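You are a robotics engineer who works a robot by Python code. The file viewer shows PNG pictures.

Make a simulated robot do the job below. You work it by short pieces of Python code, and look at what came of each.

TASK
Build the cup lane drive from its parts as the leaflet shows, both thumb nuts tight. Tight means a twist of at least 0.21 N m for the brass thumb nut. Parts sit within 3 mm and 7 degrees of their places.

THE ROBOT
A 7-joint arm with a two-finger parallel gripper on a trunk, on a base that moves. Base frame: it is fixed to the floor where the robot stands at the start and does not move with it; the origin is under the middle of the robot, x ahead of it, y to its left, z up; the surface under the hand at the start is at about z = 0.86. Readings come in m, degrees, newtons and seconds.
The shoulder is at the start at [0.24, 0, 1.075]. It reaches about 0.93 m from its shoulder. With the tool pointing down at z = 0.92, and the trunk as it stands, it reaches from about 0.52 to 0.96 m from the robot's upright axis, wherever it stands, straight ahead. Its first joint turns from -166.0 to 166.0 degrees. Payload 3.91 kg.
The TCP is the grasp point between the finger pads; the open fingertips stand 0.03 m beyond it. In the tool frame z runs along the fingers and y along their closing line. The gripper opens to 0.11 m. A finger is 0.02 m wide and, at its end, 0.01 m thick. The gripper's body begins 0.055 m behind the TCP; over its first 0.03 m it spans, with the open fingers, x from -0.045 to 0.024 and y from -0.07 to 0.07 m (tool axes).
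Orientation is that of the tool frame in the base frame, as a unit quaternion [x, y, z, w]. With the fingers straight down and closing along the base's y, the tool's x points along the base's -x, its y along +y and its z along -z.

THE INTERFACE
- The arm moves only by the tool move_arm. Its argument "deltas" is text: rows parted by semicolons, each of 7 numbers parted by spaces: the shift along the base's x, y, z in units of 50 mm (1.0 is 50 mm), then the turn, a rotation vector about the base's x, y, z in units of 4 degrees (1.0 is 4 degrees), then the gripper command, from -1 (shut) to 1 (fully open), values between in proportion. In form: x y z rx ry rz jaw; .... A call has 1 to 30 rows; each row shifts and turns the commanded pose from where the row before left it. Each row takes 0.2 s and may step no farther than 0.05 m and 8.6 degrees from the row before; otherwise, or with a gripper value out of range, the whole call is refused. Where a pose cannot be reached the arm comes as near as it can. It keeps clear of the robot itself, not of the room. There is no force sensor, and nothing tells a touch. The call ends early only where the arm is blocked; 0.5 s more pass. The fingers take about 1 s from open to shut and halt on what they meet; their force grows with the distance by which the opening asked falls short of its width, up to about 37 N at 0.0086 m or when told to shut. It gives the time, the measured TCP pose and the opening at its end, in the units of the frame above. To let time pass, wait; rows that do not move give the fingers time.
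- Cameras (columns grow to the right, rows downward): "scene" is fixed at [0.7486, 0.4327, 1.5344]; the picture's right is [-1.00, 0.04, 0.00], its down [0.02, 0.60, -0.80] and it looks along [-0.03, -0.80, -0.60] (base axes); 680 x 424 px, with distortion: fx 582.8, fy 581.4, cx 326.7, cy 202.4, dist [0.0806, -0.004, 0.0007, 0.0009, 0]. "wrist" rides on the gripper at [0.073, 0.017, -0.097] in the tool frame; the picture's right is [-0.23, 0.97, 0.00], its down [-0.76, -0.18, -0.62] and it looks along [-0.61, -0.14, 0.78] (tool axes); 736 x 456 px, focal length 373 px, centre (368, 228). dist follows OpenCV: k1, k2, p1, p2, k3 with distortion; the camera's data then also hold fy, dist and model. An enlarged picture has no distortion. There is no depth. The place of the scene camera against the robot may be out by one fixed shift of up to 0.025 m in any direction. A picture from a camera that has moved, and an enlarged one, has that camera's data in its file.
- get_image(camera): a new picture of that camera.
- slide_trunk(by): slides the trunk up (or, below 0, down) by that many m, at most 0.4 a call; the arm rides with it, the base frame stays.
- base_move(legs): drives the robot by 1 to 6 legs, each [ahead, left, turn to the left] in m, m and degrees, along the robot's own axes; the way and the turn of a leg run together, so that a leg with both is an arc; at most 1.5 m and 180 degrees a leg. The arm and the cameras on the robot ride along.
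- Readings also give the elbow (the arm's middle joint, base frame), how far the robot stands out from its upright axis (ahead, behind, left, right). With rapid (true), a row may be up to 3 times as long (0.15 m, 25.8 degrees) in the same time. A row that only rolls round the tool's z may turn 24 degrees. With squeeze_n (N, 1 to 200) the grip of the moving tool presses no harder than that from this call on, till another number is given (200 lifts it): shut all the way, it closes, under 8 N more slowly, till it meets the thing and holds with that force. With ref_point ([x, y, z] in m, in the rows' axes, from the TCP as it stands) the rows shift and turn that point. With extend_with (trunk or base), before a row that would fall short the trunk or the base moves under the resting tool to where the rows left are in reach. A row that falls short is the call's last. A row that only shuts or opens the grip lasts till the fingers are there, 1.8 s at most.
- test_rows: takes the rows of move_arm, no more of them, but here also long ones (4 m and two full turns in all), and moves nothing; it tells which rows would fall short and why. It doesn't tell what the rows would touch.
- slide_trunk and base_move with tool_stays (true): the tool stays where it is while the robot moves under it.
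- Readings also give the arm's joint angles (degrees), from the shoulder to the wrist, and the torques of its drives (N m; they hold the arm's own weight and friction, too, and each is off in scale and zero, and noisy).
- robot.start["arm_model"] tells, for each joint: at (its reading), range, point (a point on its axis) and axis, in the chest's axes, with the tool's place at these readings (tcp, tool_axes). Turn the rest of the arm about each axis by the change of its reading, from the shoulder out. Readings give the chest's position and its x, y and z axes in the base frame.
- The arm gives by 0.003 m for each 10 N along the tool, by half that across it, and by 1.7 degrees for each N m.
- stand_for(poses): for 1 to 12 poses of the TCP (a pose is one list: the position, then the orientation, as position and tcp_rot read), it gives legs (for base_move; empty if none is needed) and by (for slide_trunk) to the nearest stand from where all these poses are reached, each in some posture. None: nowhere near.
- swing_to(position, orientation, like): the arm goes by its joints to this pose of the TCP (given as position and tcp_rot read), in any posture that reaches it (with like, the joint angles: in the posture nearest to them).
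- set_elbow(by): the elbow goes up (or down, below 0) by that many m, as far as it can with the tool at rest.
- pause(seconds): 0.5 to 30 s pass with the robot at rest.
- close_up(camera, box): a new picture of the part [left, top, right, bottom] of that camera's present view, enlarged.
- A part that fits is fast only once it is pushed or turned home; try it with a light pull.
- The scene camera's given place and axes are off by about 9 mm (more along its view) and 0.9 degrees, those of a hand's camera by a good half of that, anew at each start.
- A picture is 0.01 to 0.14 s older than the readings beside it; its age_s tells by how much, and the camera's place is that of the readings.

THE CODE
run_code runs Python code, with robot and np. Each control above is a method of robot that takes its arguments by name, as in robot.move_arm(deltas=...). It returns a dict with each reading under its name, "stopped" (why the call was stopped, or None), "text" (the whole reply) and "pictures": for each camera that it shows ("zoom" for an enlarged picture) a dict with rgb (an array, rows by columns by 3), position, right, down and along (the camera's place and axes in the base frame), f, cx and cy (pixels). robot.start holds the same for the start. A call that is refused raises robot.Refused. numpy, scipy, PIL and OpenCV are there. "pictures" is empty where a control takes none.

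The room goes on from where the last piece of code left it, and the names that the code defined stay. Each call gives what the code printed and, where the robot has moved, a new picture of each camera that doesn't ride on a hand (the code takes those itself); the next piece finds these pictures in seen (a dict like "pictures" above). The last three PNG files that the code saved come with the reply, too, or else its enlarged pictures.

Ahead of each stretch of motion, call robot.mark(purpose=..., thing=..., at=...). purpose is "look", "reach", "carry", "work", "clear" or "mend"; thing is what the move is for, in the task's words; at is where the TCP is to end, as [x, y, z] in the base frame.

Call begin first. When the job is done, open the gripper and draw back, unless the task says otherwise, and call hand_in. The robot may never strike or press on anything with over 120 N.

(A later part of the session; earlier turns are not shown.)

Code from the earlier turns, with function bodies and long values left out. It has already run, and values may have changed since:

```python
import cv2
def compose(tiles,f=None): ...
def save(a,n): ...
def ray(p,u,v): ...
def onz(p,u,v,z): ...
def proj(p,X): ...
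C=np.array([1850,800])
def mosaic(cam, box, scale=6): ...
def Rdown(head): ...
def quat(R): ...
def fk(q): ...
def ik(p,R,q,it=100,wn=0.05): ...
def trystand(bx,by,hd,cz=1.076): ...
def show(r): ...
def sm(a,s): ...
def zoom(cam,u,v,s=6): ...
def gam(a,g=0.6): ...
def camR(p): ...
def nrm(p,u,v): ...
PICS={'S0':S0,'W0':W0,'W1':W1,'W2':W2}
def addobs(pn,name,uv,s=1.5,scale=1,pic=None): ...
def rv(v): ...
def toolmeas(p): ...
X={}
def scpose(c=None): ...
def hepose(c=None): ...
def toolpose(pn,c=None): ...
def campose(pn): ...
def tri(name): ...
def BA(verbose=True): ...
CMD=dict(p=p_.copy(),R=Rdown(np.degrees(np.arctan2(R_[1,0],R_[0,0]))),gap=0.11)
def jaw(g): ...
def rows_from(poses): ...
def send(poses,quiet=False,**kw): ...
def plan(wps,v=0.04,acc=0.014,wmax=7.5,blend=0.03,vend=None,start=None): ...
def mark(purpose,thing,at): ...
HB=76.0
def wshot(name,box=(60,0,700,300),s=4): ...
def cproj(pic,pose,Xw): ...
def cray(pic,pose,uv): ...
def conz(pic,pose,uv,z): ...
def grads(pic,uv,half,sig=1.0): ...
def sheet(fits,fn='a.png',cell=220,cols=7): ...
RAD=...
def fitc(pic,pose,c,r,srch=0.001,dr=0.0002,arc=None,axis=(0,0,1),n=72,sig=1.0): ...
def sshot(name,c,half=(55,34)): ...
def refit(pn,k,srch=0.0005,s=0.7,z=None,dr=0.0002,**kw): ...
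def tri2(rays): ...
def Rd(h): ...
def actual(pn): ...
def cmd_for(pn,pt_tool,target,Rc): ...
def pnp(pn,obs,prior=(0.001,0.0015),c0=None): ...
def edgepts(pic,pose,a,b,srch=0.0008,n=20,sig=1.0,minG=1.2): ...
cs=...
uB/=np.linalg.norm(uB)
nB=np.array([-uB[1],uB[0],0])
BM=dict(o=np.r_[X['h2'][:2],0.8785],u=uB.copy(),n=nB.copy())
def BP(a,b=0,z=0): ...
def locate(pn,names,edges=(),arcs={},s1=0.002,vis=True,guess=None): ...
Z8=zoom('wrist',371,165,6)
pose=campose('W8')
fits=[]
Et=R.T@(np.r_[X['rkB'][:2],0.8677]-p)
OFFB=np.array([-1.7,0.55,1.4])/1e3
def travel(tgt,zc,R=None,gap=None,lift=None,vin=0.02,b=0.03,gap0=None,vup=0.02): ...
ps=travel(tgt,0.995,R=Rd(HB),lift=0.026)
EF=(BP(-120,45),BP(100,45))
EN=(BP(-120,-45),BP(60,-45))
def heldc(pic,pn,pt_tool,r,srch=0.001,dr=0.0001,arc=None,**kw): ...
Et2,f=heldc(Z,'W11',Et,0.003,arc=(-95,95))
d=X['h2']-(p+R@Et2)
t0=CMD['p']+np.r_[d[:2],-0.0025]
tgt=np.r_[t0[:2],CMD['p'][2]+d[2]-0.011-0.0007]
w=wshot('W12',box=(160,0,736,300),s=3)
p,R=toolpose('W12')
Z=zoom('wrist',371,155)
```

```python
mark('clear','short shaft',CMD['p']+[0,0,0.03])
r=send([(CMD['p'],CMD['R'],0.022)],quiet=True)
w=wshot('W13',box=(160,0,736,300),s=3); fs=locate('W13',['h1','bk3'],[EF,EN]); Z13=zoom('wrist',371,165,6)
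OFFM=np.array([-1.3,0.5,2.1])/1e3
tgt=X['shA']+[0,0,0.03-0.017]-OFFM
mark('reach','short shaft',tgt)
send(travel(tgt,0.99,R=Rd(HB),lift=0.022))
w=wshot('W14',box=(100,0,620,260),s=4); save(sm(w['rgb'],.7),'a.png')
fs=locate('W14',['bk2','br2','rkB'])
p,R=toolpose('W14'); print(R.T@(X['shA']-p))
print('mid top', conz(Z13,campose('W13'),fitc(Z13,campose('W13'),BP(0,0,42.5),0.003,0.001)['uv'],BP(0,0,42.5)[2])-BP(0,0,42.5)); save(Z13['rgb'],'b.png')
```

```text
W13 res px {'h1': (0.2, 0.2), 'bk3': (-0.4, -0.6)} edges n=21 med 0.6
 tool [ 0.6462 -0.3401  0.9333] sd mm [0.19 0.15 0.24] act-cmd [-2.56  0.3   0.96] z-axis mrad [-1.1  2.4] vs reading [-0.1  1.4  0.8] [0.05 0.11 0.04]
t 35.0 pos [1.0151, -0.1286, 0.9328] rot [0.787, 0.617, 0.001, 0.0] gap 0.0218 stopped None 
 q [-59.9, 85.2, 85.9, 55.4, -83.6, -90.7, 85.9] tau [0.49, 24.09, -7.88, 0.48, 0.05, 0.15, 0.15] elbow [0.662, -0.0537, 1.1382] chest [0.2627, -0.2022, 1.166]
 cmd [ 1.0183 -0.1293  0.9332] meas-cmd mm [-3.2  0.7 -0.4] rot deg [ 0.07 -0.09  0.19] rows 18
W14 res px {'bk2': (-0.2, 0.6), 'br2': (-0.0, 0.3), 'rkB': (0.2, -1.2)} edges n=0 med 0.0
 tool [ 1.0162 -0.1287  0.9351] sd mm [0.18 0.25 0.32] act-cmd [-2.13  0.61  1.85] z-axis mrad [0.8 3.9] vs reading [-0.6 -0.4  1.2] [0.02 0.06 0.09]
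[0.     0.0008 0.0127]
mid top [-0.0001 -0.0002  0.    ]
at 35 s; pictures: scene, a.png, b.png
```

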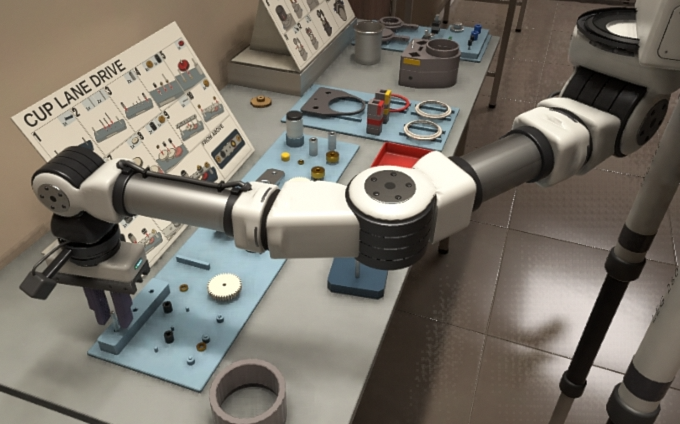

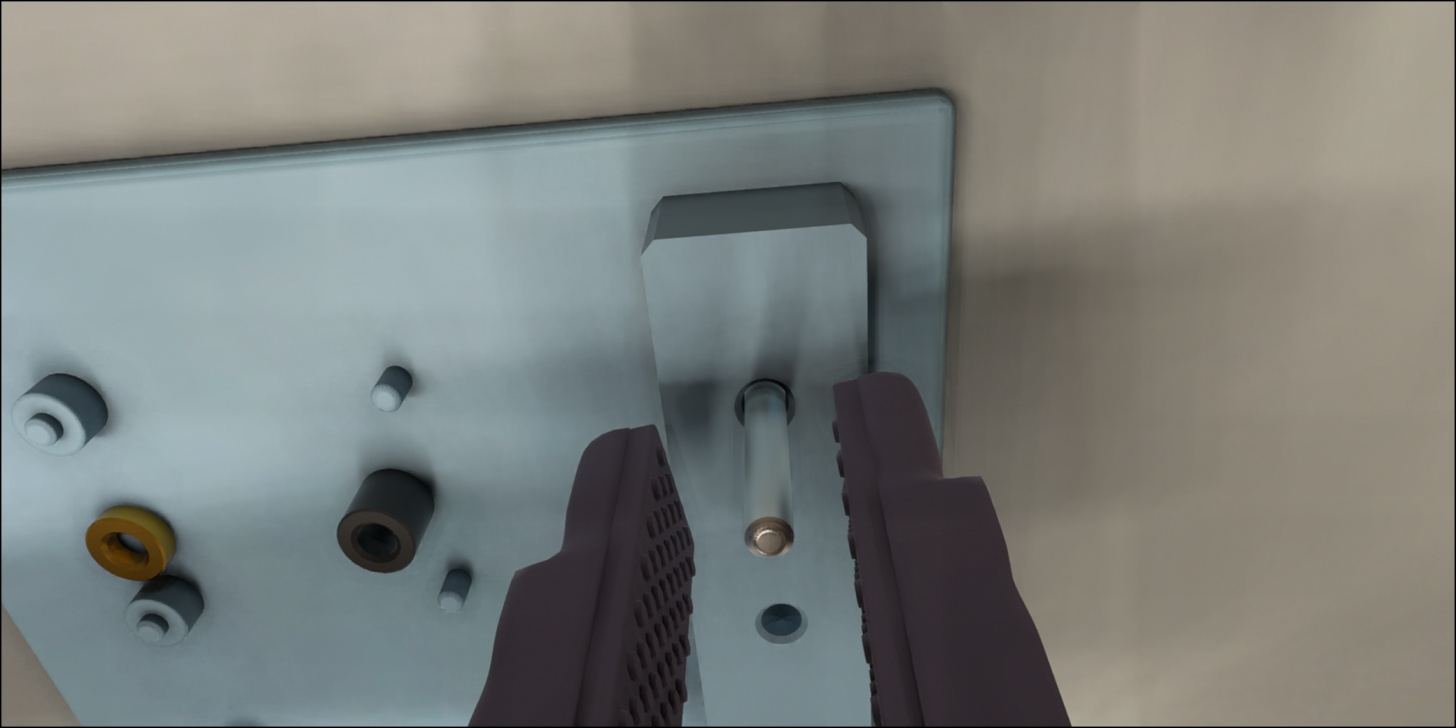

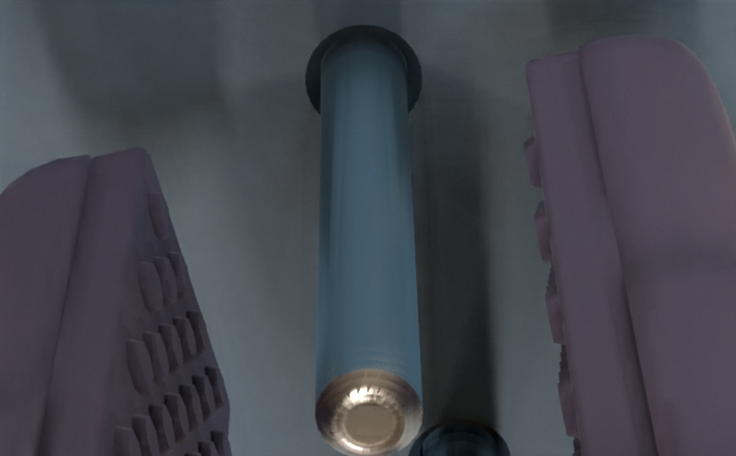

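```python
def grip(d=(0,0,0),n=20,mid=None):
    ps=[]
    if np.linalg.norm(d)>0.0003: ps.append((CMD['p']+np.array(d),CMD['R'],mid if mid else CMD['gap']))
    pp=ps[-1][0] if ps else CMD['p']
    ps.append((pp,CMD['R'],0.0)); return send(ps,squeeze_n=n)
d=R@np.array([0,0.0008,0]); grip(d,20,0.016)
w=wshot('W15',box=(100,0,620,260),s=3); fs=locate('W15',['bk2','br2','rkA'],arcs={'rkA':(-80,80)})
p,R=toolpose('W15'); Et=R.T@(np.r_[X['rkA'][:2],0.8677]-p); print(Et)
OFFB=np.array([-2.6,0.2,1.7])/1e3
tgt=X['h1']+[0,0,0.005]-Rd(HB)@Et-OFFB
mark('carry','short shaft',tgt-[0,0,0.016])
send(travel(tgt,0.995,R=Rd(HB),lift=0.026))
w=wshot('W16',box=(100,0,736,300),s=4)
EL=(BP(-137,-35),BP(-137,35))
fs=locate('W16',['h1','bk3','red'],[EF,EN],arcs={'h1':(-110,110)})
save(sm(w['rgb'],.65),'a.png');Z=zoom('wrist',371,135); save(sm(gam(Z['rgb']),1.5),'b.png')
Et2,f=heldc(Z,'W16',Et,0.003,arc=(-95,95)); print(Et2)
p,R=toolpose('W16'); d=X['h1']-(p+R@Et2); print('hole-end',d*1e3)
```

```text
t 36.2 pos [1.0158, -0.1301, 0.9338] rot [0.787, 0.617, 0.001, 0.0] gap 0.0042 stopped None 
 q [-59.8, 85.2, 85.9, 55.2, -83.6, -90.7, 85.9] tau [0.3, 23.26, -7.48, 0.39, 0.13, 0.16, 0.16] elbow [0.6625, -0.0523, 1.1401] chest [0.2627, -0.2022, 1.166]
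 cmd [ 1.0191 -0.1295  0.9332] meas-cmd mm [-3.3 -0.6  0.6] rot deg [ 0.07 -0.09  0.19] rows 2
W15 res px {'bk2': (-0.0, 0.2), 'br2': (0.2, 0.4), 'rkA': (-0.2, -0.4)} edges n=0 med 0.0
 tool [ 1.0168 -0.1293  0.9356] sd mm [0.18 0.2  0.35] act-cmd [-2.24  0.18  2.38] z-axis mrad [1.  2.8] vs reading [-1.1 -1.1  0.4] [-0.01  0.02  0.06]
[0.0004 0.0002 0.0679]
t 39.9 pos [0.6531, -0.3076, 0.9516] rot [0.788, 0.616, -0.002, 0.0] gap 0.0043 stopped None 
 q [-80.8, 86.2, 90.3, 141.2, -87.5, -92.6, 20.8] tau [0.23, 13.04, -7.5, -0.19, 0.13, 0.26, 0.13] elbow [0.5725, 0.0448, 1.1415] chest [0.2631, -0.2023, 1.1657]
 cmd [ 0.6562 -0.3082  0.9502] meas-cmd mm [-3.1  0.6  1.4] rot deg [-0.14  0.18  0.03] rows 17
W16 res px {'h1': (0.3, 0.8), 'bk3': (-2.2, 0.1), 'red': (0.4, -1.6)} edges n=25 med 0.6
 tool [ 0.6538 -0.3076  0.9531] sd mm [0.15 0.19 0.19] act-cmd [-2.35  0.52  2.93] z-axis mrad [-0.9 -1.1] vs reading [0.2 0.5 0.8] [0.04 0.05 0.01]
[ 0.0013 -0.0001  0.0679]
hole-end [-0.1213 -1.1676 -6.23  ]
at 40 s; pictures: scene, a.png, b.png
```

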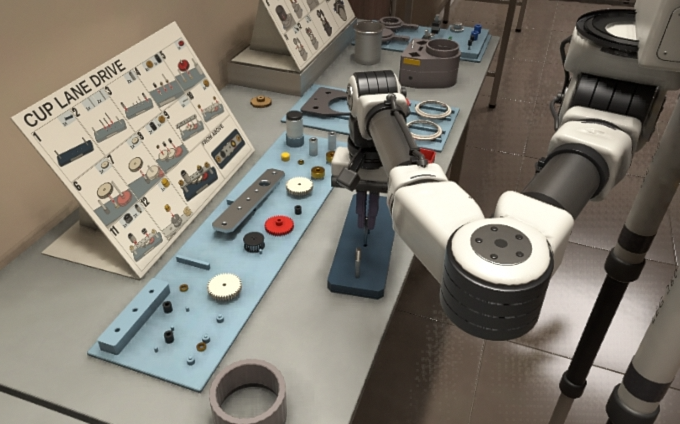

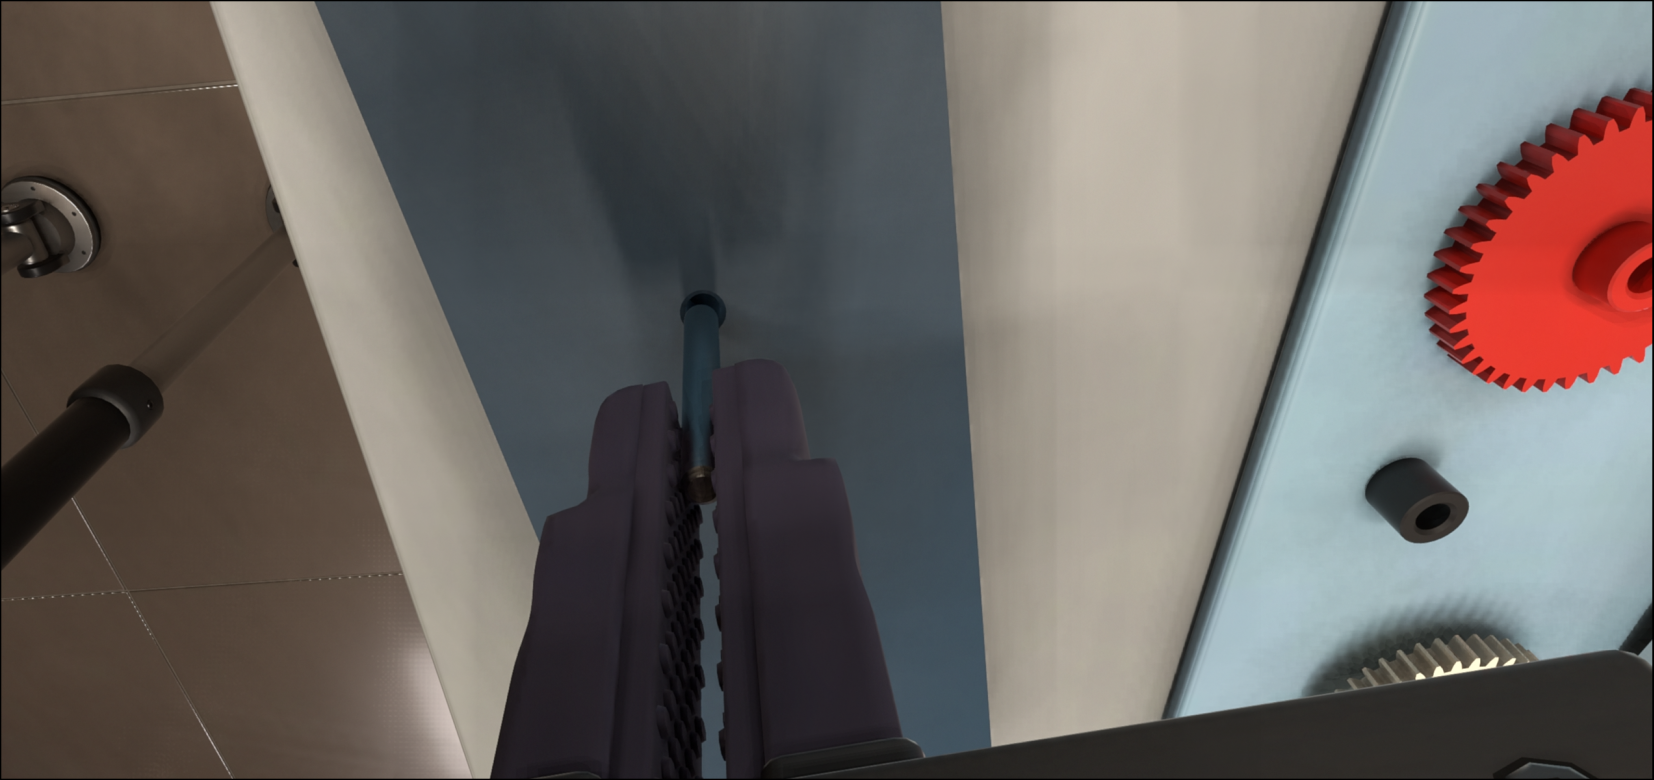

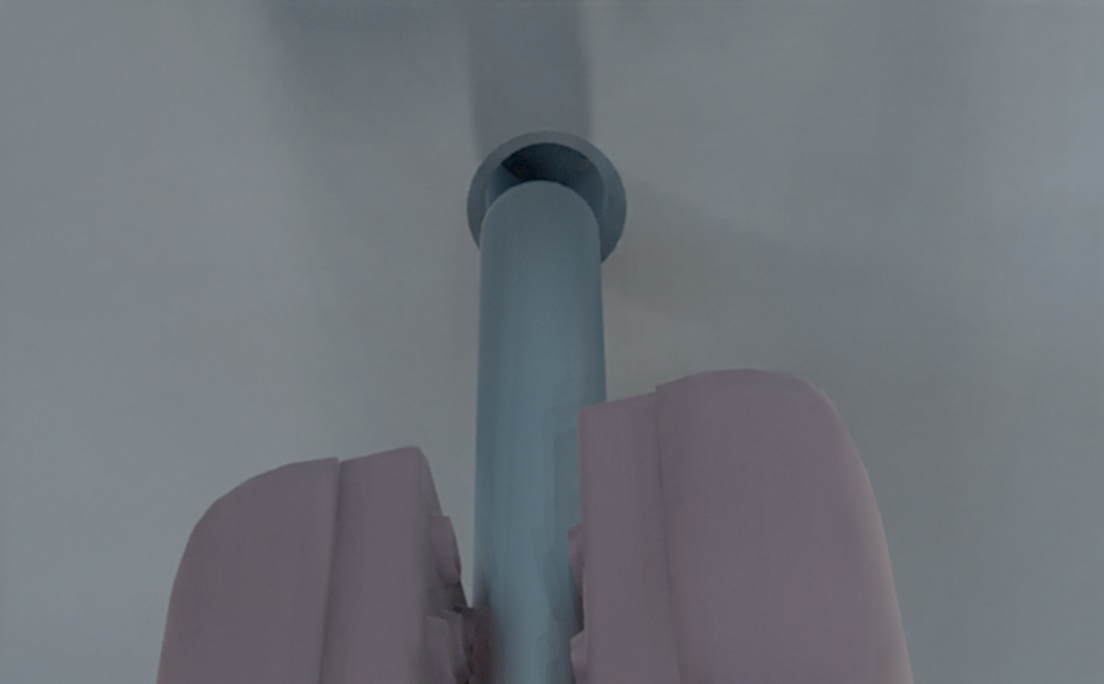

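```python
s=sshot('S16',X['h1']+[0,0,0.015],(55,34))
pose=campose('W16'); p,R=toolpose('W16')
E=p+R@Et2
fs_=fitc(s,scpose(),E,0.003,0.0008,0,arc=(-90,90)); fh=fitc(s,scpose(),X['h1'],0.0041,0.0005,arc=(-130,130))
E2,e=tri2([(pose[0],cray(Z,pose,f['uv'])),(scpose()[0],cray(s,scpose(),fs_['uv']))]);print(R.T@(E2-p),e,(X['h1']-E2)*1e3,(fh['c']-X['h1'])*1e3)
def overlay(pic,pose,circles,c=None,half=120,scale=3,g=0.7,pts=()):
    uv=cproj(pic,pose,c if c is not None else circles[0][0]); hx,hy=(half,half) if np.isscalar(half) else half
    M=np.array([[scale,0,scale*(hx-uv[0])],[0,scale,scale*(hy-uv[1])]],float)
    im=cv2.warpAffine(gam(pic['rgb'],g),M,(int(2*hx*scale),int(2*hy*scale)),flags=cv2.INTER_CUBIC)
    a=np.linspace(0,2*np.pi,36,endpoint=False); cols=[(0,255,0),(255,0,255),(0,255,255),(255,255,0),(255,0,0)]
    for i,(cc,r) in enumerate(circles):
        for q in cproj(pic,pose,np.array(cc)+r*np.c_[np.cos(a),np.sin(a),0*a]):
            q=M@np.r_[q,1]; cv2.circle(im,(int(q[0]*16),int(q[1]*16)),16,cols[i%5],-1,cv2.LINE_AA,4)
    for q in pts:
        q=M@np.r_[cproj(pic,pose,q),1]; cv2.circle(im,(int(q[0]*16),int(q[1]*16)),24,(255,0,0),-1,cv2.LINE_AA,4)
    return im
save(overlay(s,scpose(),[(E,0.003),(X['h1'],0.0041)],half=(60,70),scale=6),'a.png')
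Zt=zoom('wrist',371,185); Tt,ft=heldc(Zt,'W16',[0.002,0,0.0679-0.0535],0.003,0.0015,arc=(-100,100)); print(Tt); sheet([('top',ft)],'b.png',cell=400)
```

```text
[ 0.0006 -0.0001  0.0699] [np.float64(0.14), np.float64(0.14)] [ 0.1053 -0.4388 -4.2529] [ 0.026  -0.0508  0.    ]
[ 0.0007 -0.0012  0.0144]
at 40 s; pictures: a.png, b.png
```

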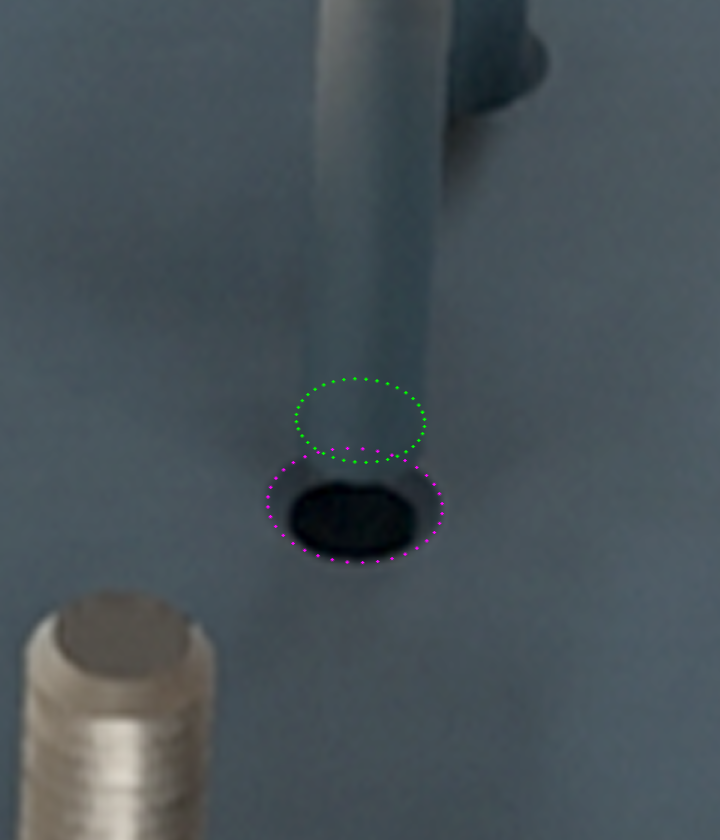

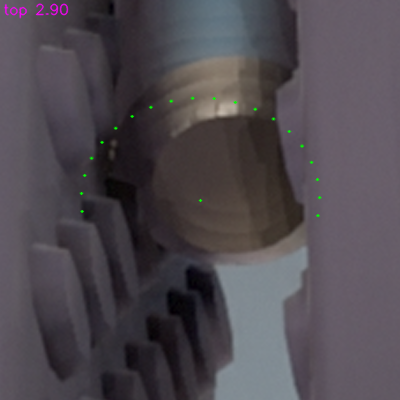

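```python
Et2=R.T@(E2-p); d=X['h1']-E2
t0=CMD['p']+np.r_[0.0001,-0.0006,-0.002]; tgt=np.r_[t0[:2],CMD['p'][2]+d[2]-0.011-0.001]
send(plan([dict(p=t0,b=0.001),dict(p=tgt)],v=0.004,acc=0.003))
w=wshot('W17',box=(160,0,736,300),s=3); fs=locate('W17',['red','bk3'],[EF,EN])
p,R=toolpose('W17'); print('end',(p+R@Et2-X['h1'])*1e3)
s=sshot('S17',X['h1']+[0,0,0.025],(55,34)); save(sm(gam(s['rgb']),1.5),'a.png')
```

```text
t 41.3 pos [0.6528, -0.3083, 0.9356] rot [0.788, 0.616, -0.002, 0.0] gap 0.0043 stopped None 
 q [-80.8, 85.1, 93.0, 141.1, -84.6, -91.8, 20.8] tau [0.75, 12.01, -6.37, 0.4, 0.11, 0.24, 0.2] elbow [0.5723, 0.0425, 1.1347] chest [0.263, -0.2022, 1.1658]
 cmd [ 0.6563 -0.3088  0.9339] meas-cmd mm [-3.5  0.5  1.7] rot deg [-0.14  0.18  0.03] rows 6
W17 res px {'bk3': (-1.0, -0.1)} edges n=23 med 0.6
 tool [ 0.6538 -0.308   0.937 ] sd mm [0.16 0.41 0.24] act-cmd [-2.44  0.75  3.1 ] z-axis mrad [-0.8 -2.2] vs reading [ 1.1 -1.  -0.6] [ 0.03  0.04 -0.04]
end [ -0.0944  -0.0079 -11.8362]
at 41 s; pictures: scene, a.png
```

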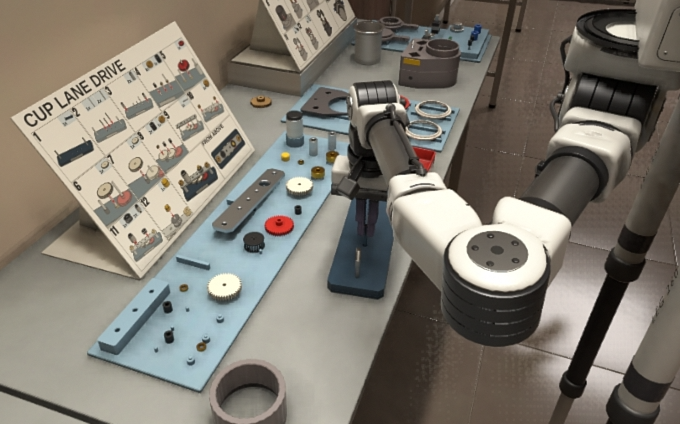

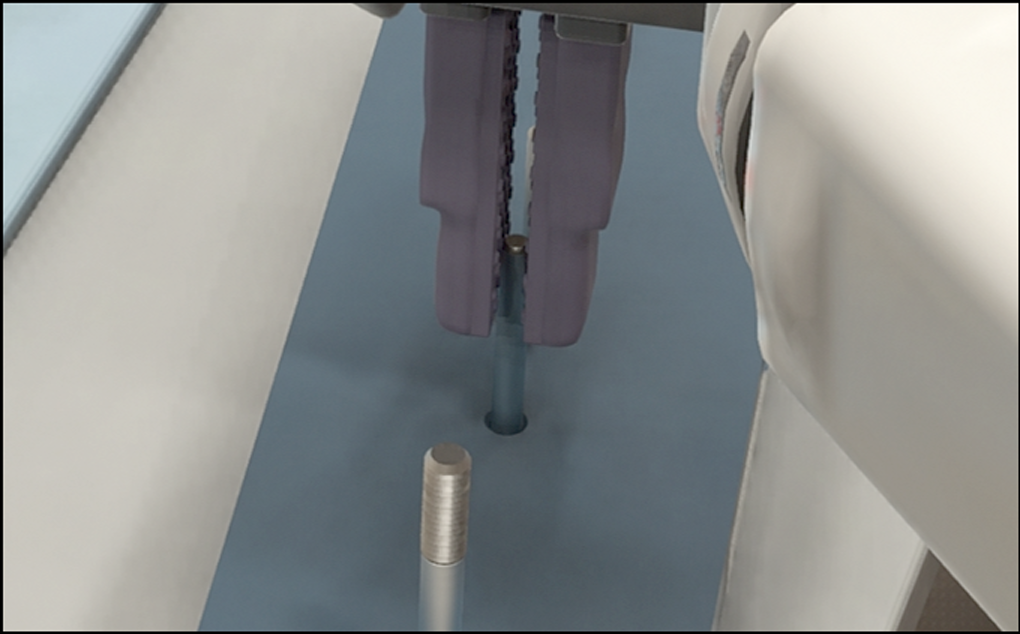

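```python
mark('clear','short shaft',CMD['p']+[0,0,0.03])
r=send([(CMD['p'],CMD['R'],0.022)],quiet=True)
s=sshot('S18',X['h1']+[0,0,0.025],(55,34))
save(overlay(s,scpose(),[(BP(-33.6,0,43.3),0.002),(BP(0,0,43.3),0.002),(BP(33.6,0,69.6),0.002),(BP(-112,0,58.3),0.003)],c=BP(-20,0,35),half=(110,190),scale=2.5),'b.png')
OFFR=np.array([-2.0,0.0,2.0])/1e3
print(X['p1'],X['p2'],X['mot'])
tgt=X['p2']+[0,0,0.03-0.018]-OFFR
mark('reach','post',tgt)
send(travel(tgt,1.005,R=Rd(HB),gap=0.034,lift=0.025))
w=wshot('W19',box=(100,0,660,260),s=4); save(sm(w['rgb'],.7),'a.png')
```

```text
[ 0.736  -0.618   0.9034] [ 0.6957 -0.6433  0.9029] [ 0.7755 -0.667   0.9368]
t 46.1 pos [0.6945, -0.6432, 0.9131] rot [0.788, 0.616, 0.0, 0.001] gap 0.0338 stopped None 
 q [-21.6, 89.8, 93.1, 97.7, -89.3, -87.1, 5.1] tau [0.51, 18.07, -9.61, -0.3, 0.12, 0.28, 0.08] elbow [0.7134, -0.2801, 1.1389] chest [0.2626, -0.2026, 1.1423]
 cmd [ 0.6977 -0.6433  0.9129] meas-cmd mm [-3.2  0.1  0.2] rot deg [-0.09 -0.07  0.03] rows 18
at 46 s; pictures: scene, b.png, a.png
```

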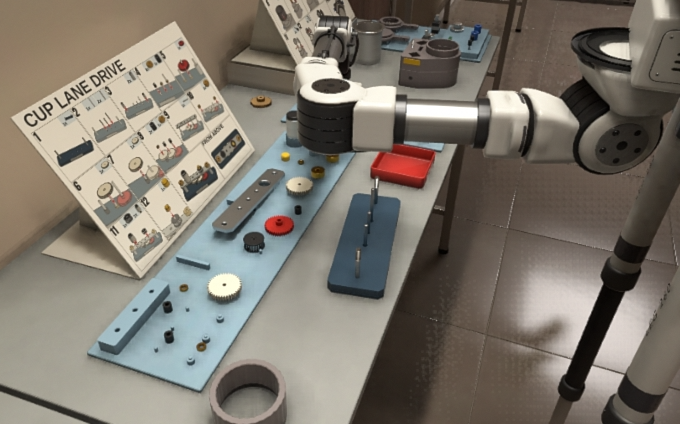

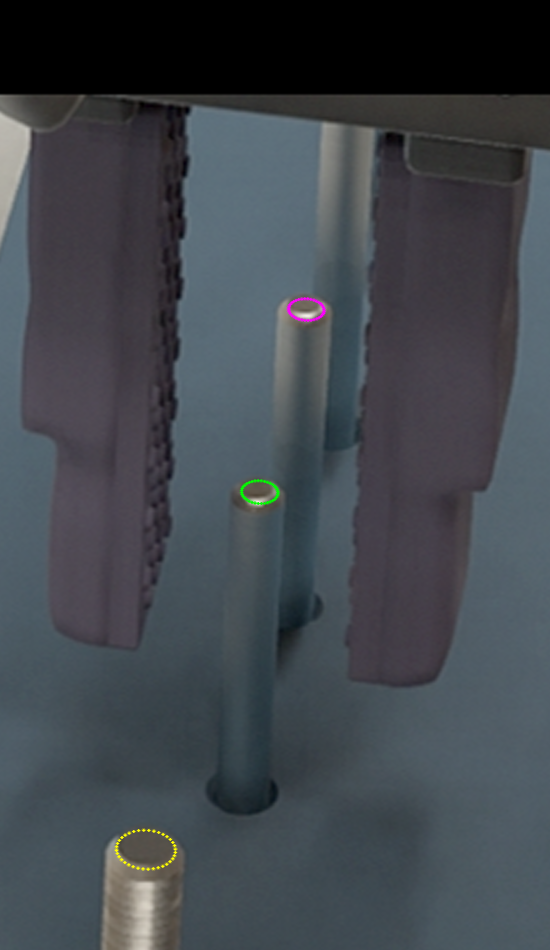

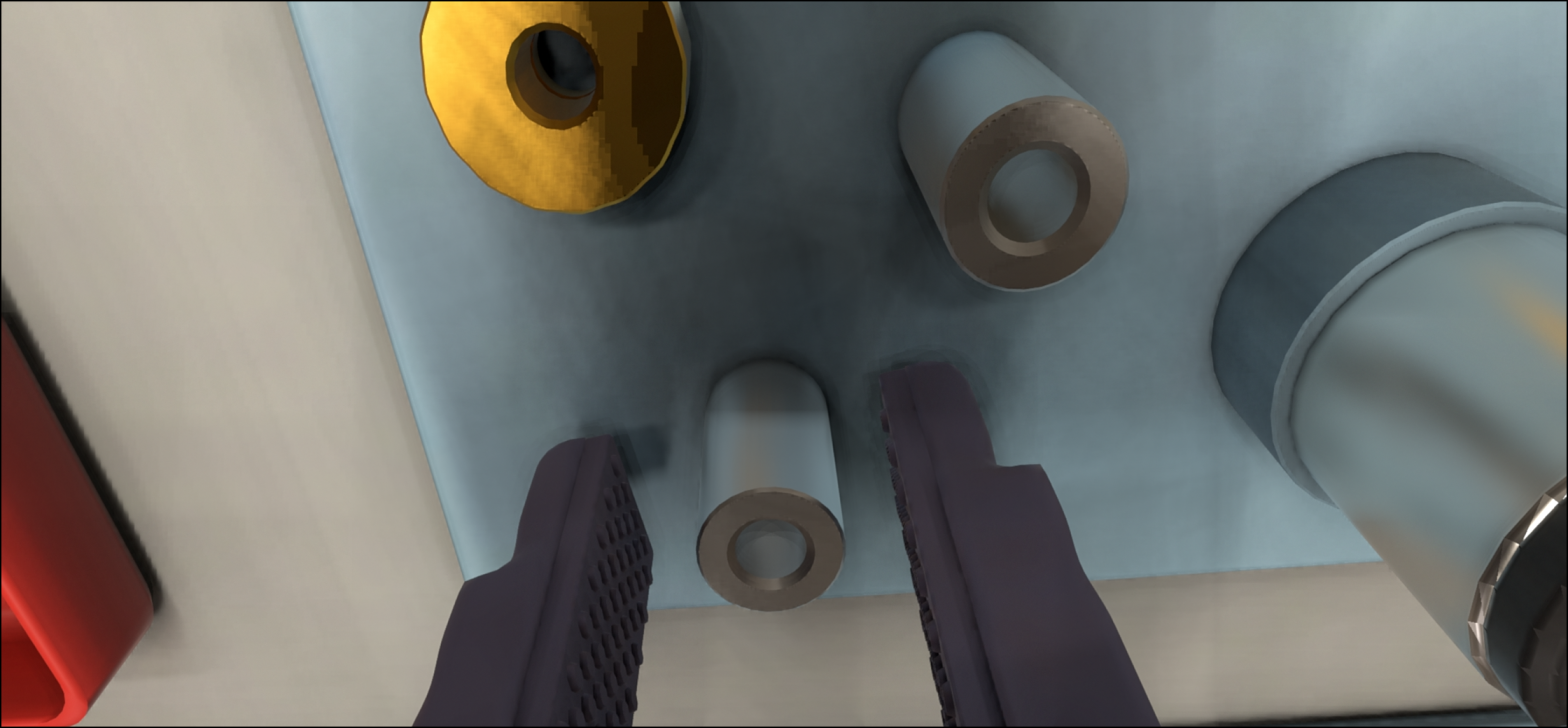

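```python
for k,uv in dict(p2=(771,550),p1=(1035,199),n2=(555,75)).items(): addobs('W19',k,uv,2,.7)
BA(False); fits=[]
pic=PICS['W19'];pose=campose('W19')
for k,r_ in [('p2',5.3),('p1',5.3),('n2',4.8)]:
    f=fitc(pic,pose,X[k],r_/1e3,0.0007,0.0004); addobs('W19',k,f['uv'],1); fits.append((k,f))
for k in ['p1','p2']: fits.append((k,fitc(pic,pose,X[k],0.0087,0.0007,0.0004)))
for pn in ['S0','W2']:
  for k in ['p1','p2']:
    f=fitc(PICS[pn],campose(pn),X[k],0.0053,0.0005,0.0002); fits.append((pn+k,f))
sheet(fits,cols=5,cell=280)
BA()
p,R=toolpose('W19'); print('act-cmd',(p-CMD['p'])*1e3,R[:,2])
for k in ['p1','p2','n2','n1','br3','mot','cap']: print(k,X[k],R.T@(X[k]-p))
fb=fitc(pic,campose('W19'),np.r_[X['p2'][:2],0.8668],0.009,0.001,0.0002,arc=(-85,85)); print('bottom',fb['c'],fb['r'])
s=sshot('S19',BP(-10,0,30),(55,75))
save(overlay(s,scpose(),[(BP(-33.6,0,43.8),0.002),(BP(0,0,43.8),0.002),(BP(33.6,0,69.6),0.002),(BP(-112,0,58.3),0.003),(BP(88,0,58.3),0.003)],c=BP(-15,0,35),half=(110,330),scale=2),'b.png')
```

```text
cost 38.316253900766114 n 492
scene mm [ -1.7521   3.2533 -11.6162] deg [-0.2447  0.2879  0.3128]
HE mm [-6.1973 -2.9981  4.6445] deg [-0.3     0.1561  0.2428] sd [0.2559 0.214  0.5511] [0.0653 0.099  0.0649] [0.0096 0.0299]
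W0 [-0.37 -0.45 -0.05] [ 0.02  0.01 -0.07]
W1 [-0.65  0.16 -0.04] [ 0.02  0.01 -0.05]
W10 [ 0.78  1.07 -0.14] [0.01 0.01 0.03]
W19 [-0.22 -0.1   0.3 ] [0.   0.01 0.02]
W2 [-0.53  0.17  0.65] [-0.01  0.02 -0.01]
W3 [-0.02 -0.48 -0.27] [-0.03 -0.01  0.03]
W4 [-0.38 -0.46 -0.06] [0.01 0.02 0.05]
W5 [ 1.96  0.83 -0.87] [ 0.01 -0.02  0.04]
W6 [-0.1   0.01  0.09] [-0.02  0.01 -0.01]
W9 [ 0.25 -0.57  0.39] [-0.01 -0.   -0.03]
outliers []
act-cmd [-2.4315  0.81    0.8275] [ 0.0005  0.0021 -1.    ]
p1 [ 0.7362 -0.6195  0.9022] [0.0322 0.0341 0.0116]
p2 [ 0.6958 -0.6438  0.9024] [-0.0012  0.0008  0.0113]
n2 [ 0.697  -0.5912  0.8829] [ 0.0501 -0.0107  0.0309]
n1 [ 0.7285 -0.5334  0.8828] [0.1138 0.0059 0.0311]
br3 [ 0.7625 -0.5845  0.8713] [0.0725 0.0512 0.0426]
mot [ 0.7757 -0.6675  0.9363] [-0.0048  0.0841 -0.0226]
cap [ 0.7945 -0.5986  0.8788] [0.0666 0.0857 0.0351]
bottom [ 0.6959 -0.6439  0.8668] 0.00882882728619918
at 46 s; pictures: a.png, b.png
```

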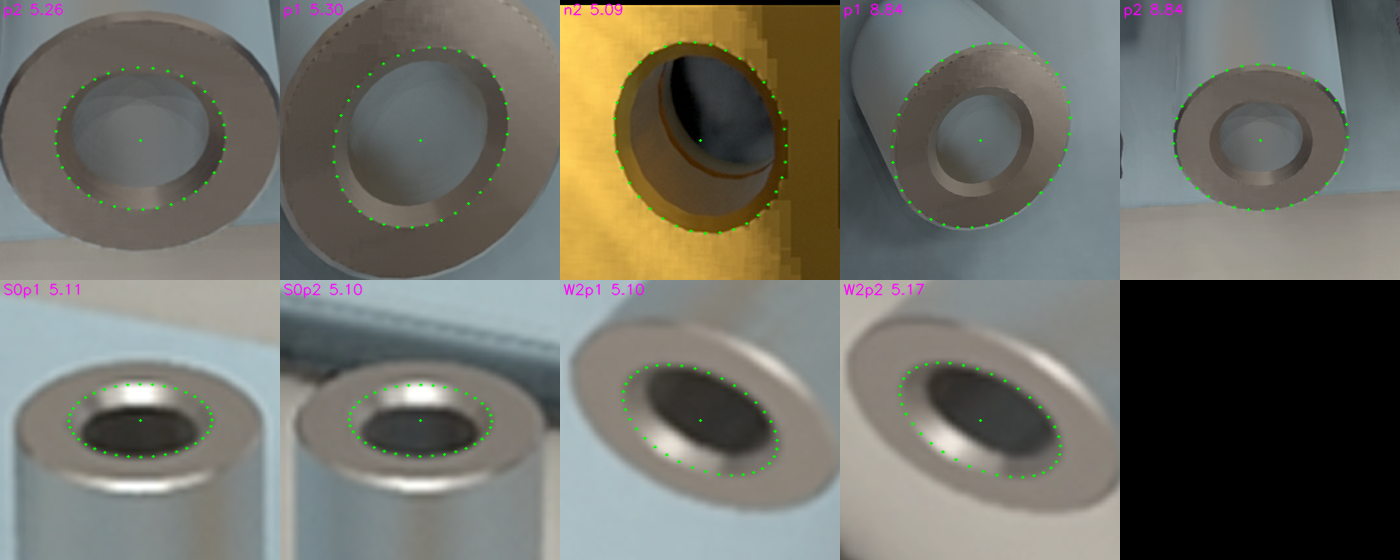

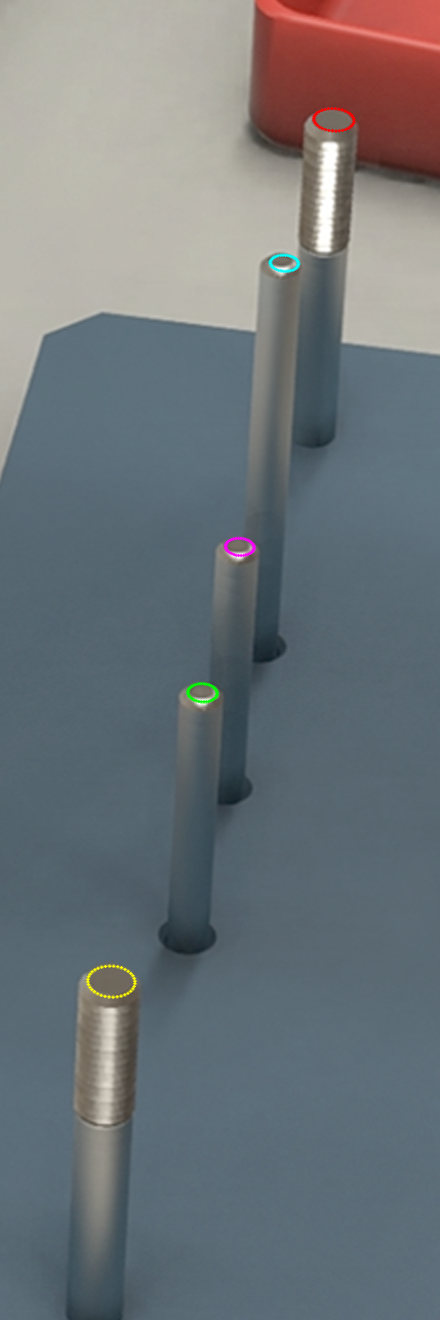

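```python
BM['o']=X['h2'].copy(); BM['o'][2]=0.8788
d=X['h3']-X['h2']; print(np.degrees(np.arctan2(d[1],d[0])), X['stR']-BP(88,0,58.3), X['h3']-BP(33.6))
X['stL']=BP(-112,0,58.3); RAD['stL']=3.0
q=R.T@(X['p2']-p); grip(R@np.r_[q[:2],0],20,0.028)
def inhand(pn,guess,r,**kw):
    Zp=zoom('wrist',*(cproj({'cx':368,'cy':228,'f':372.7},hepose(),np.array(guess))),5)
    PICS[pn]=Zp; Zp['cmd']=dict(CMD); T,f=heldc(Zp,pn,guess,r,**kw); return T,f
Tt,f=inhand('W20',[0,0,0.0113],0.00527,srch=0.0015); print(Tt); 
PT_post=Tt
Bt=Tt+[0,0,0.036]
OFFB=np.array([-2.4,0.4,2.0])/1e3
tgt=X['stR']+[0,0,0.004]-Rd(HB)@Bt-OFFB
mark('carry','post',tgt-[0,0,0.062])
send(travel(tgt,1.012,R=Rd(HB),lift=0.02))
w=wshot('W21',box=(100,0,736,300),s=4); save(sm(w['rgb'],.65),'a.png')
T2,f2=inhand('W21z',Tt,0.00527,srch=0.001); print(T2); sheet([('a',f),('b',f2)],'b.png',cell=300)
```

```text
-103.9084772723416 [0.0003 0.0001 0.0003] [ 0.0001 -0.      0.0002]
t 47.4 pos [0.6949, -0.6457, 0.9138] rot [0.788, 0.616, 0.001, 0.001] gap 0.0166 stopped None 
 q [-21.4, 89.8, 93.0, 97.4, -89.3, -87.1, 5.3] tau [0.93, 18.27, -9.33, -0.81, 0.01, 0.19, 0.14] elbow [0.715, -0.285, 1.1365] chest [0.2626, -0.2026, 1.1423]
 cmd [ 0.6982 -0.6447  0.9129] meas-cmd mm [-3.3 -1.   0.9] rot deg [-0.02 -0.16  0.03] rows 2
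[ 0.     -0.0003  0.0113]
t 50.5 pos [0.6238, -0.4258, 0.9883] rot [0.788, 0.616, 0.0, 0.001] gap 0.0166 stopped None 
 q [-56.8, 93.3, 82.3, 136.9, -97.9, -92.9, 0.7] tau [0.99, 13.38, -7.76, -1.29, 0.07, 0.19, 0.08] elbow [0.6711, -0.071, 1.1701] chest [0.2631, -0.204, 1.145]
 cmd [ 0.6274 -0.4259  0.9867] meas-cmd mm [-3.6  0.1  1.6] rot deg [-0.09 -0.07  0.03] rows 13
[ 0.     -0.0003  0.0113]
at 50 s; pictures: scene, a.png, b.png
```

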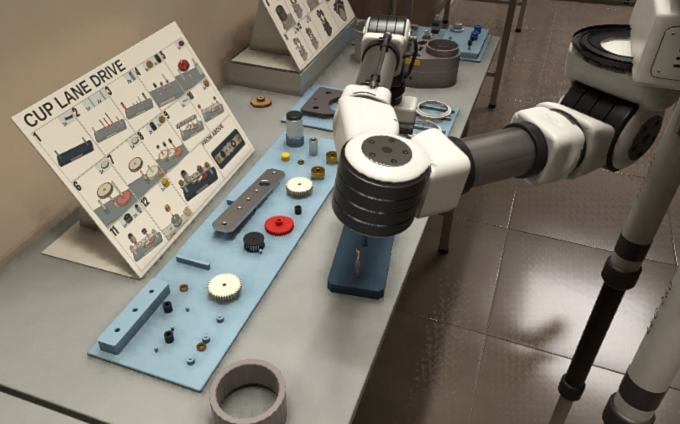

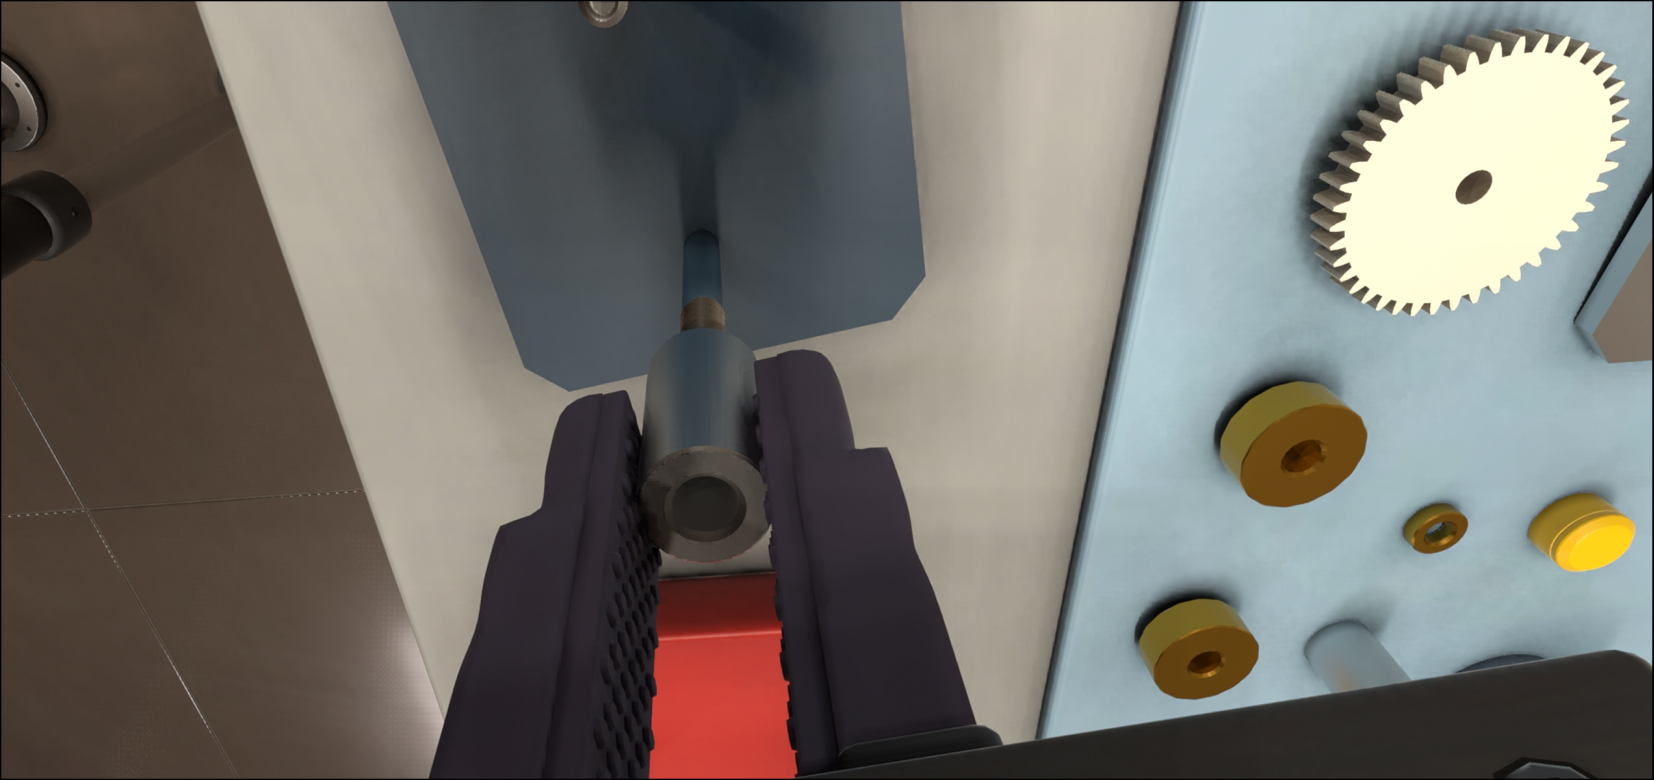

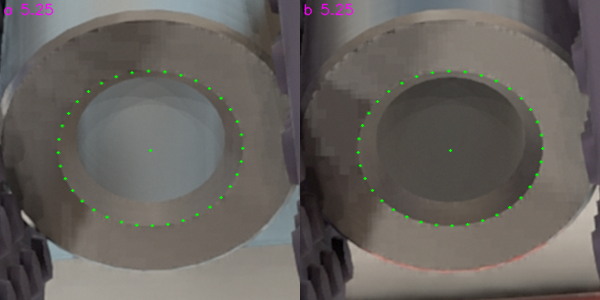

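```python
for k,uv in dict(cFRl=(926,275),cFRe=(892,320),cNRl=(524,367),cNRe=(569,391),w2=(1474,187),n1=(1303,457),n2=(1205,664),br3=(1438,533),cap=(1597,545)).items(): addobs('W21',k,uv,2,.65)
for k in ['cNRl','cNRe']: addobs('S0',k,C+cs[k],2)
BA(False);fits=[]
for k in ['w2','n1','n2','br3']: refit('W21',k,s=1)
BA(False)
for k in ['cFRl','cFRe','cNRl','cNRe','h2','h3','stR']: q=X[k]-BM['o']; print(k,(np.array([q@uB,q@nB,q[2]])*1e3).round(2))
ER=(BP(113,-35),BP(113,-16));ER2=(BP(113,16),BP(113,35))
fs=locate('W21',['w2','n1','n2'],[EF,(BP(0,-45),BP(100,-45)),ER,ER2],s1=0.0006)
p,R=toolpose('W21')
fb=fitc(w,campose('W21'),BP(88),0.004,0.0008,0.0002,arc=(-90,90)); print('stud base',(fb['c']-BP(88))*1e3,fb['r'])
Bb,f=heldc(w,'W21',Bt-[0,0,0.0003],0.0089,arc=(-80,80)); print('post bottom',Bb,f['r'])
d=X['stR']-(p+R@Bt); print(d*1e3)
```

```text
cFRl [105.22  45.04  -0.63]
cFRe [114.01  37.19  -1.68]
cNRl [105.71 -45.24  -1.13]
cNRe [113.48 -37.09  -0.47]
h2 [ 0.21 -0.05  0.01]
h3 [33.87  0.04  0.05]
stR [88.11  0.19 58.48]
W21 res px {'w2': (-0.2, 0.3), 'n1': (-0.1, -0.0), 'n2': (0.5, 0.1)} edges n=55 med 0.2
 tool [ 0.6247 -0.4252  0.9892] sd mm [0.21 0.16 0.2 ] act-cmd [-2.68  0.67  2.53] z-axis mrad [-0.4  0.2] vs reading [ 0.1  0.8 -0.4] [-0.01 -0.02 -0.08]
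stud base [-0.0601 -0.1974  0.    ] 0.0038042822870786707
post bottom [ 0.     -0.0001  0.047 ] 0.008960773245613333
[ 0.1901 -0.568  -4.6368]
at 50 s; pictures: none, as the robot has not moved
```

```python
def slide_on(dxy,down,first=0.002,slow=0.009,v1=0.004,v2=0.014,vend=0.005,endlen=0.003,R=None):
    p0=CMD['p']; xy=p0[:2]+np.array(dxy[:2]); wp=[dict(p=np.r_[xy,p0[2]-first],b=0.001,v=v1)]
    if down>slow+endlen+0.004:
        wp+=[dict(p=np.r_[xy,p0[2]-slow],b=0,v=v1),dict(p=np.r_[xy,p0[2]-down+endlen],b=0,v=v2),dict(p=np.r_[xy,p0[2]-down],v=vend)]
    else: wp+=[dict(p=np.r_[xy,p0[2]-down],v=v1)]
    if R is not None: wp[0]['R']=R
    return plan(wp,acc=0.005)
down=(p+R@Bt)[2]-BP(88)[2]+0.0003
send(slide_on(d,down))
w=wshot('W22',box=(100,0,736,300),s=3); save(sm(w['rgb'],.8),'a.png')
fs=locate('W22',['w2','n1','h3'],[EF,(BP(0,-45),BP(100,-45)),ER2],arcs={'h3':(-100,100)})
T2,f2=inhand('W22z',Tt,0.00527,srch=0.001); p,R=toolpose('W22'); print(T2,(p+R@(T2+[0,0,0.036])-BP(88))*1e3)
```

```text
t 52.5 pos [0.623, -0.426, 0.9251] rot [0.788, 0.616, 0.001, 0.001] gap 0.0166 stopped None 
 q [-56.8, 88.7, 92.2, 137.4, -87.4, -89.5, 0.7] tau [1.3, 12.22, -6.0, -0.66, 0.26, 0.31, 0.16] elbow [0.6726, -0.068, 1.1371] chest [0.2628, -0.2038, 1.1451]
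 cmd [ 0.6276 -0.4265  0.9233] meas-cmd mm [-4.6  0.5  1.8] rot deg [-0.02 -0.16  0.03] rows 9
W22 res px {'n1': (-0.5, -0.6)} edges n=28 med 0.3
 tool [ 0.6251 -0.4255  0.9266] sd mm [0.15 0.22 0.2 ] act-cmd [-2.52  0.91  3.33] z-axis mrad [2.  0.8] vs reading [ 0.2 -0.2 -0.3] [ 0.05  0.06 -0.03]
[-0.     -0.0003  0.0113] [0.4306 0.0892 0.5023]
at 53 s; pictures: scene, a.png
```

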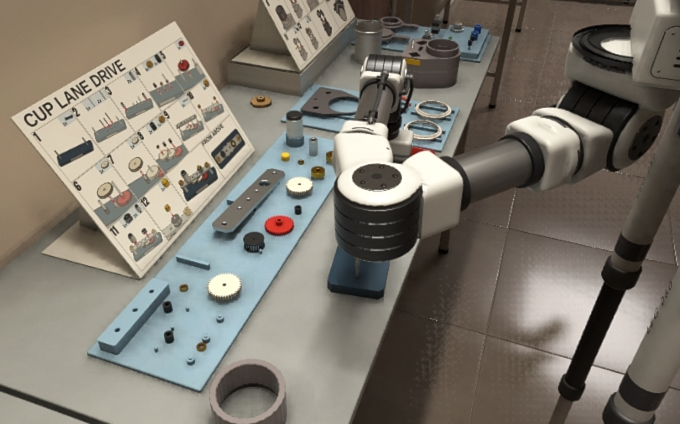

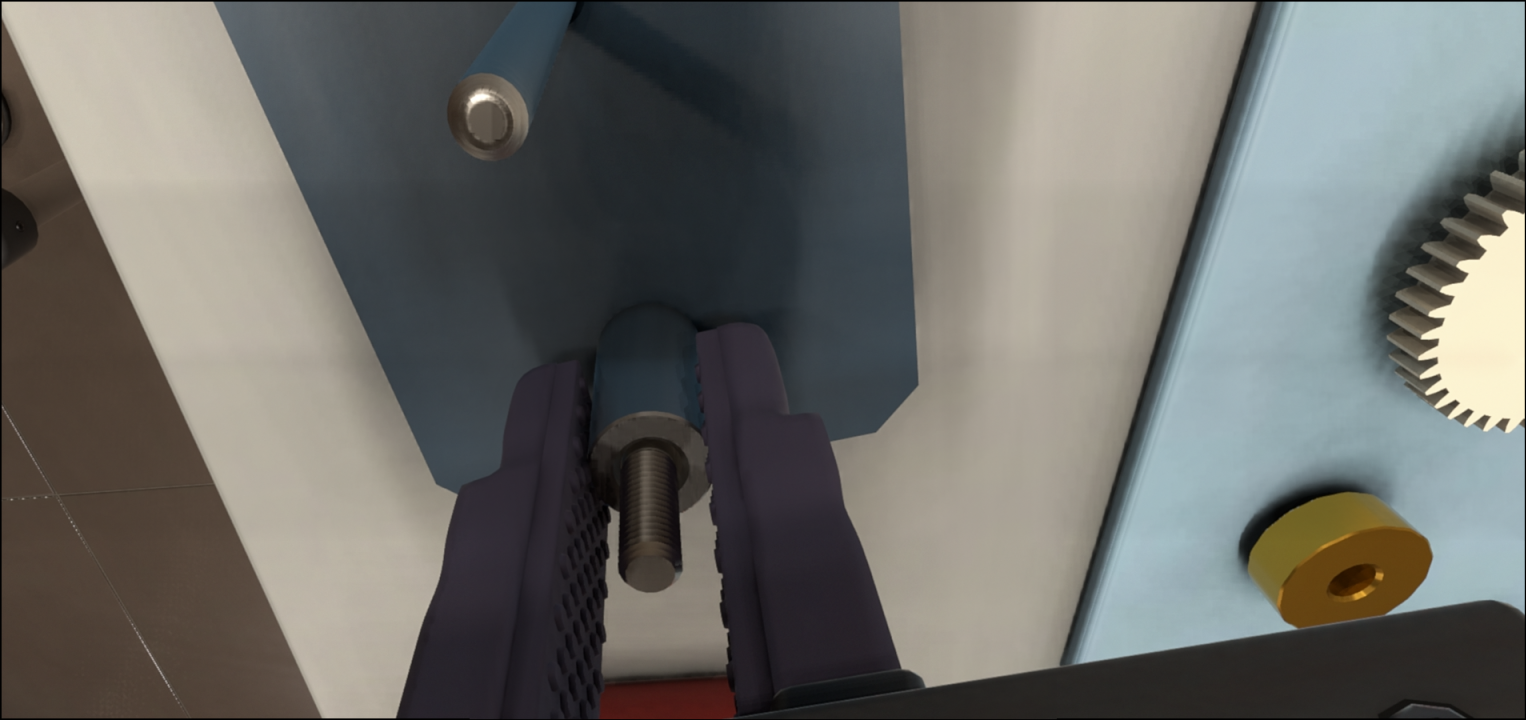

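```python
def release(thing,gap,up=0.04):
    mark('clear',thing,CMD['p']+[0,0,up]); return send([(CMD['p'],CMD['R'],gap)],quiet=True)
release('post',0.034)
OFFR=np.array([-2.4,0.7,1.0])/1e3
tgt=X['p1']+[0,0,0.03-0.0185]-OFFR
mark('reach','post',tgt)
send(travel(tgt,0.995,R=Rd(HB),lift=0.042,vup=0.03))
w=wshot('W23',box=(100,0,660,260),s=4); save(sm(w['rgb'],.7),'a.png')
Tt,f=inhand('W23z',[0,0,0.0115],0.00527,srch=0.0025); print(Tt)
```

```text
t 56.8 pos [0.7349, -0.6199, 0.9141] rot [0.788, 0.616, 0.0, 0.002] gap 0.0336 stopped None 
 q [-25.5, 89.7, 92.2, 95.5, -89.4, -87.8, 11.2] tau [0.44, 18.86, -9.83, -0.39, 0.12, 0.2, 0.18] elbow [0.7154, -0.2568, 1.1346] chest [0.2632, -0.2022, 1.1365]
 cmd [ 0.7386 -0.6202  0.913 ] meas-cmd mm [-3.7  0.3  1.1] rot deg [-0.18 -0.14  0.03] rows 15
[0.0001 0.0009 0.0115]
at 57 s; pictures: scene, a.png
```

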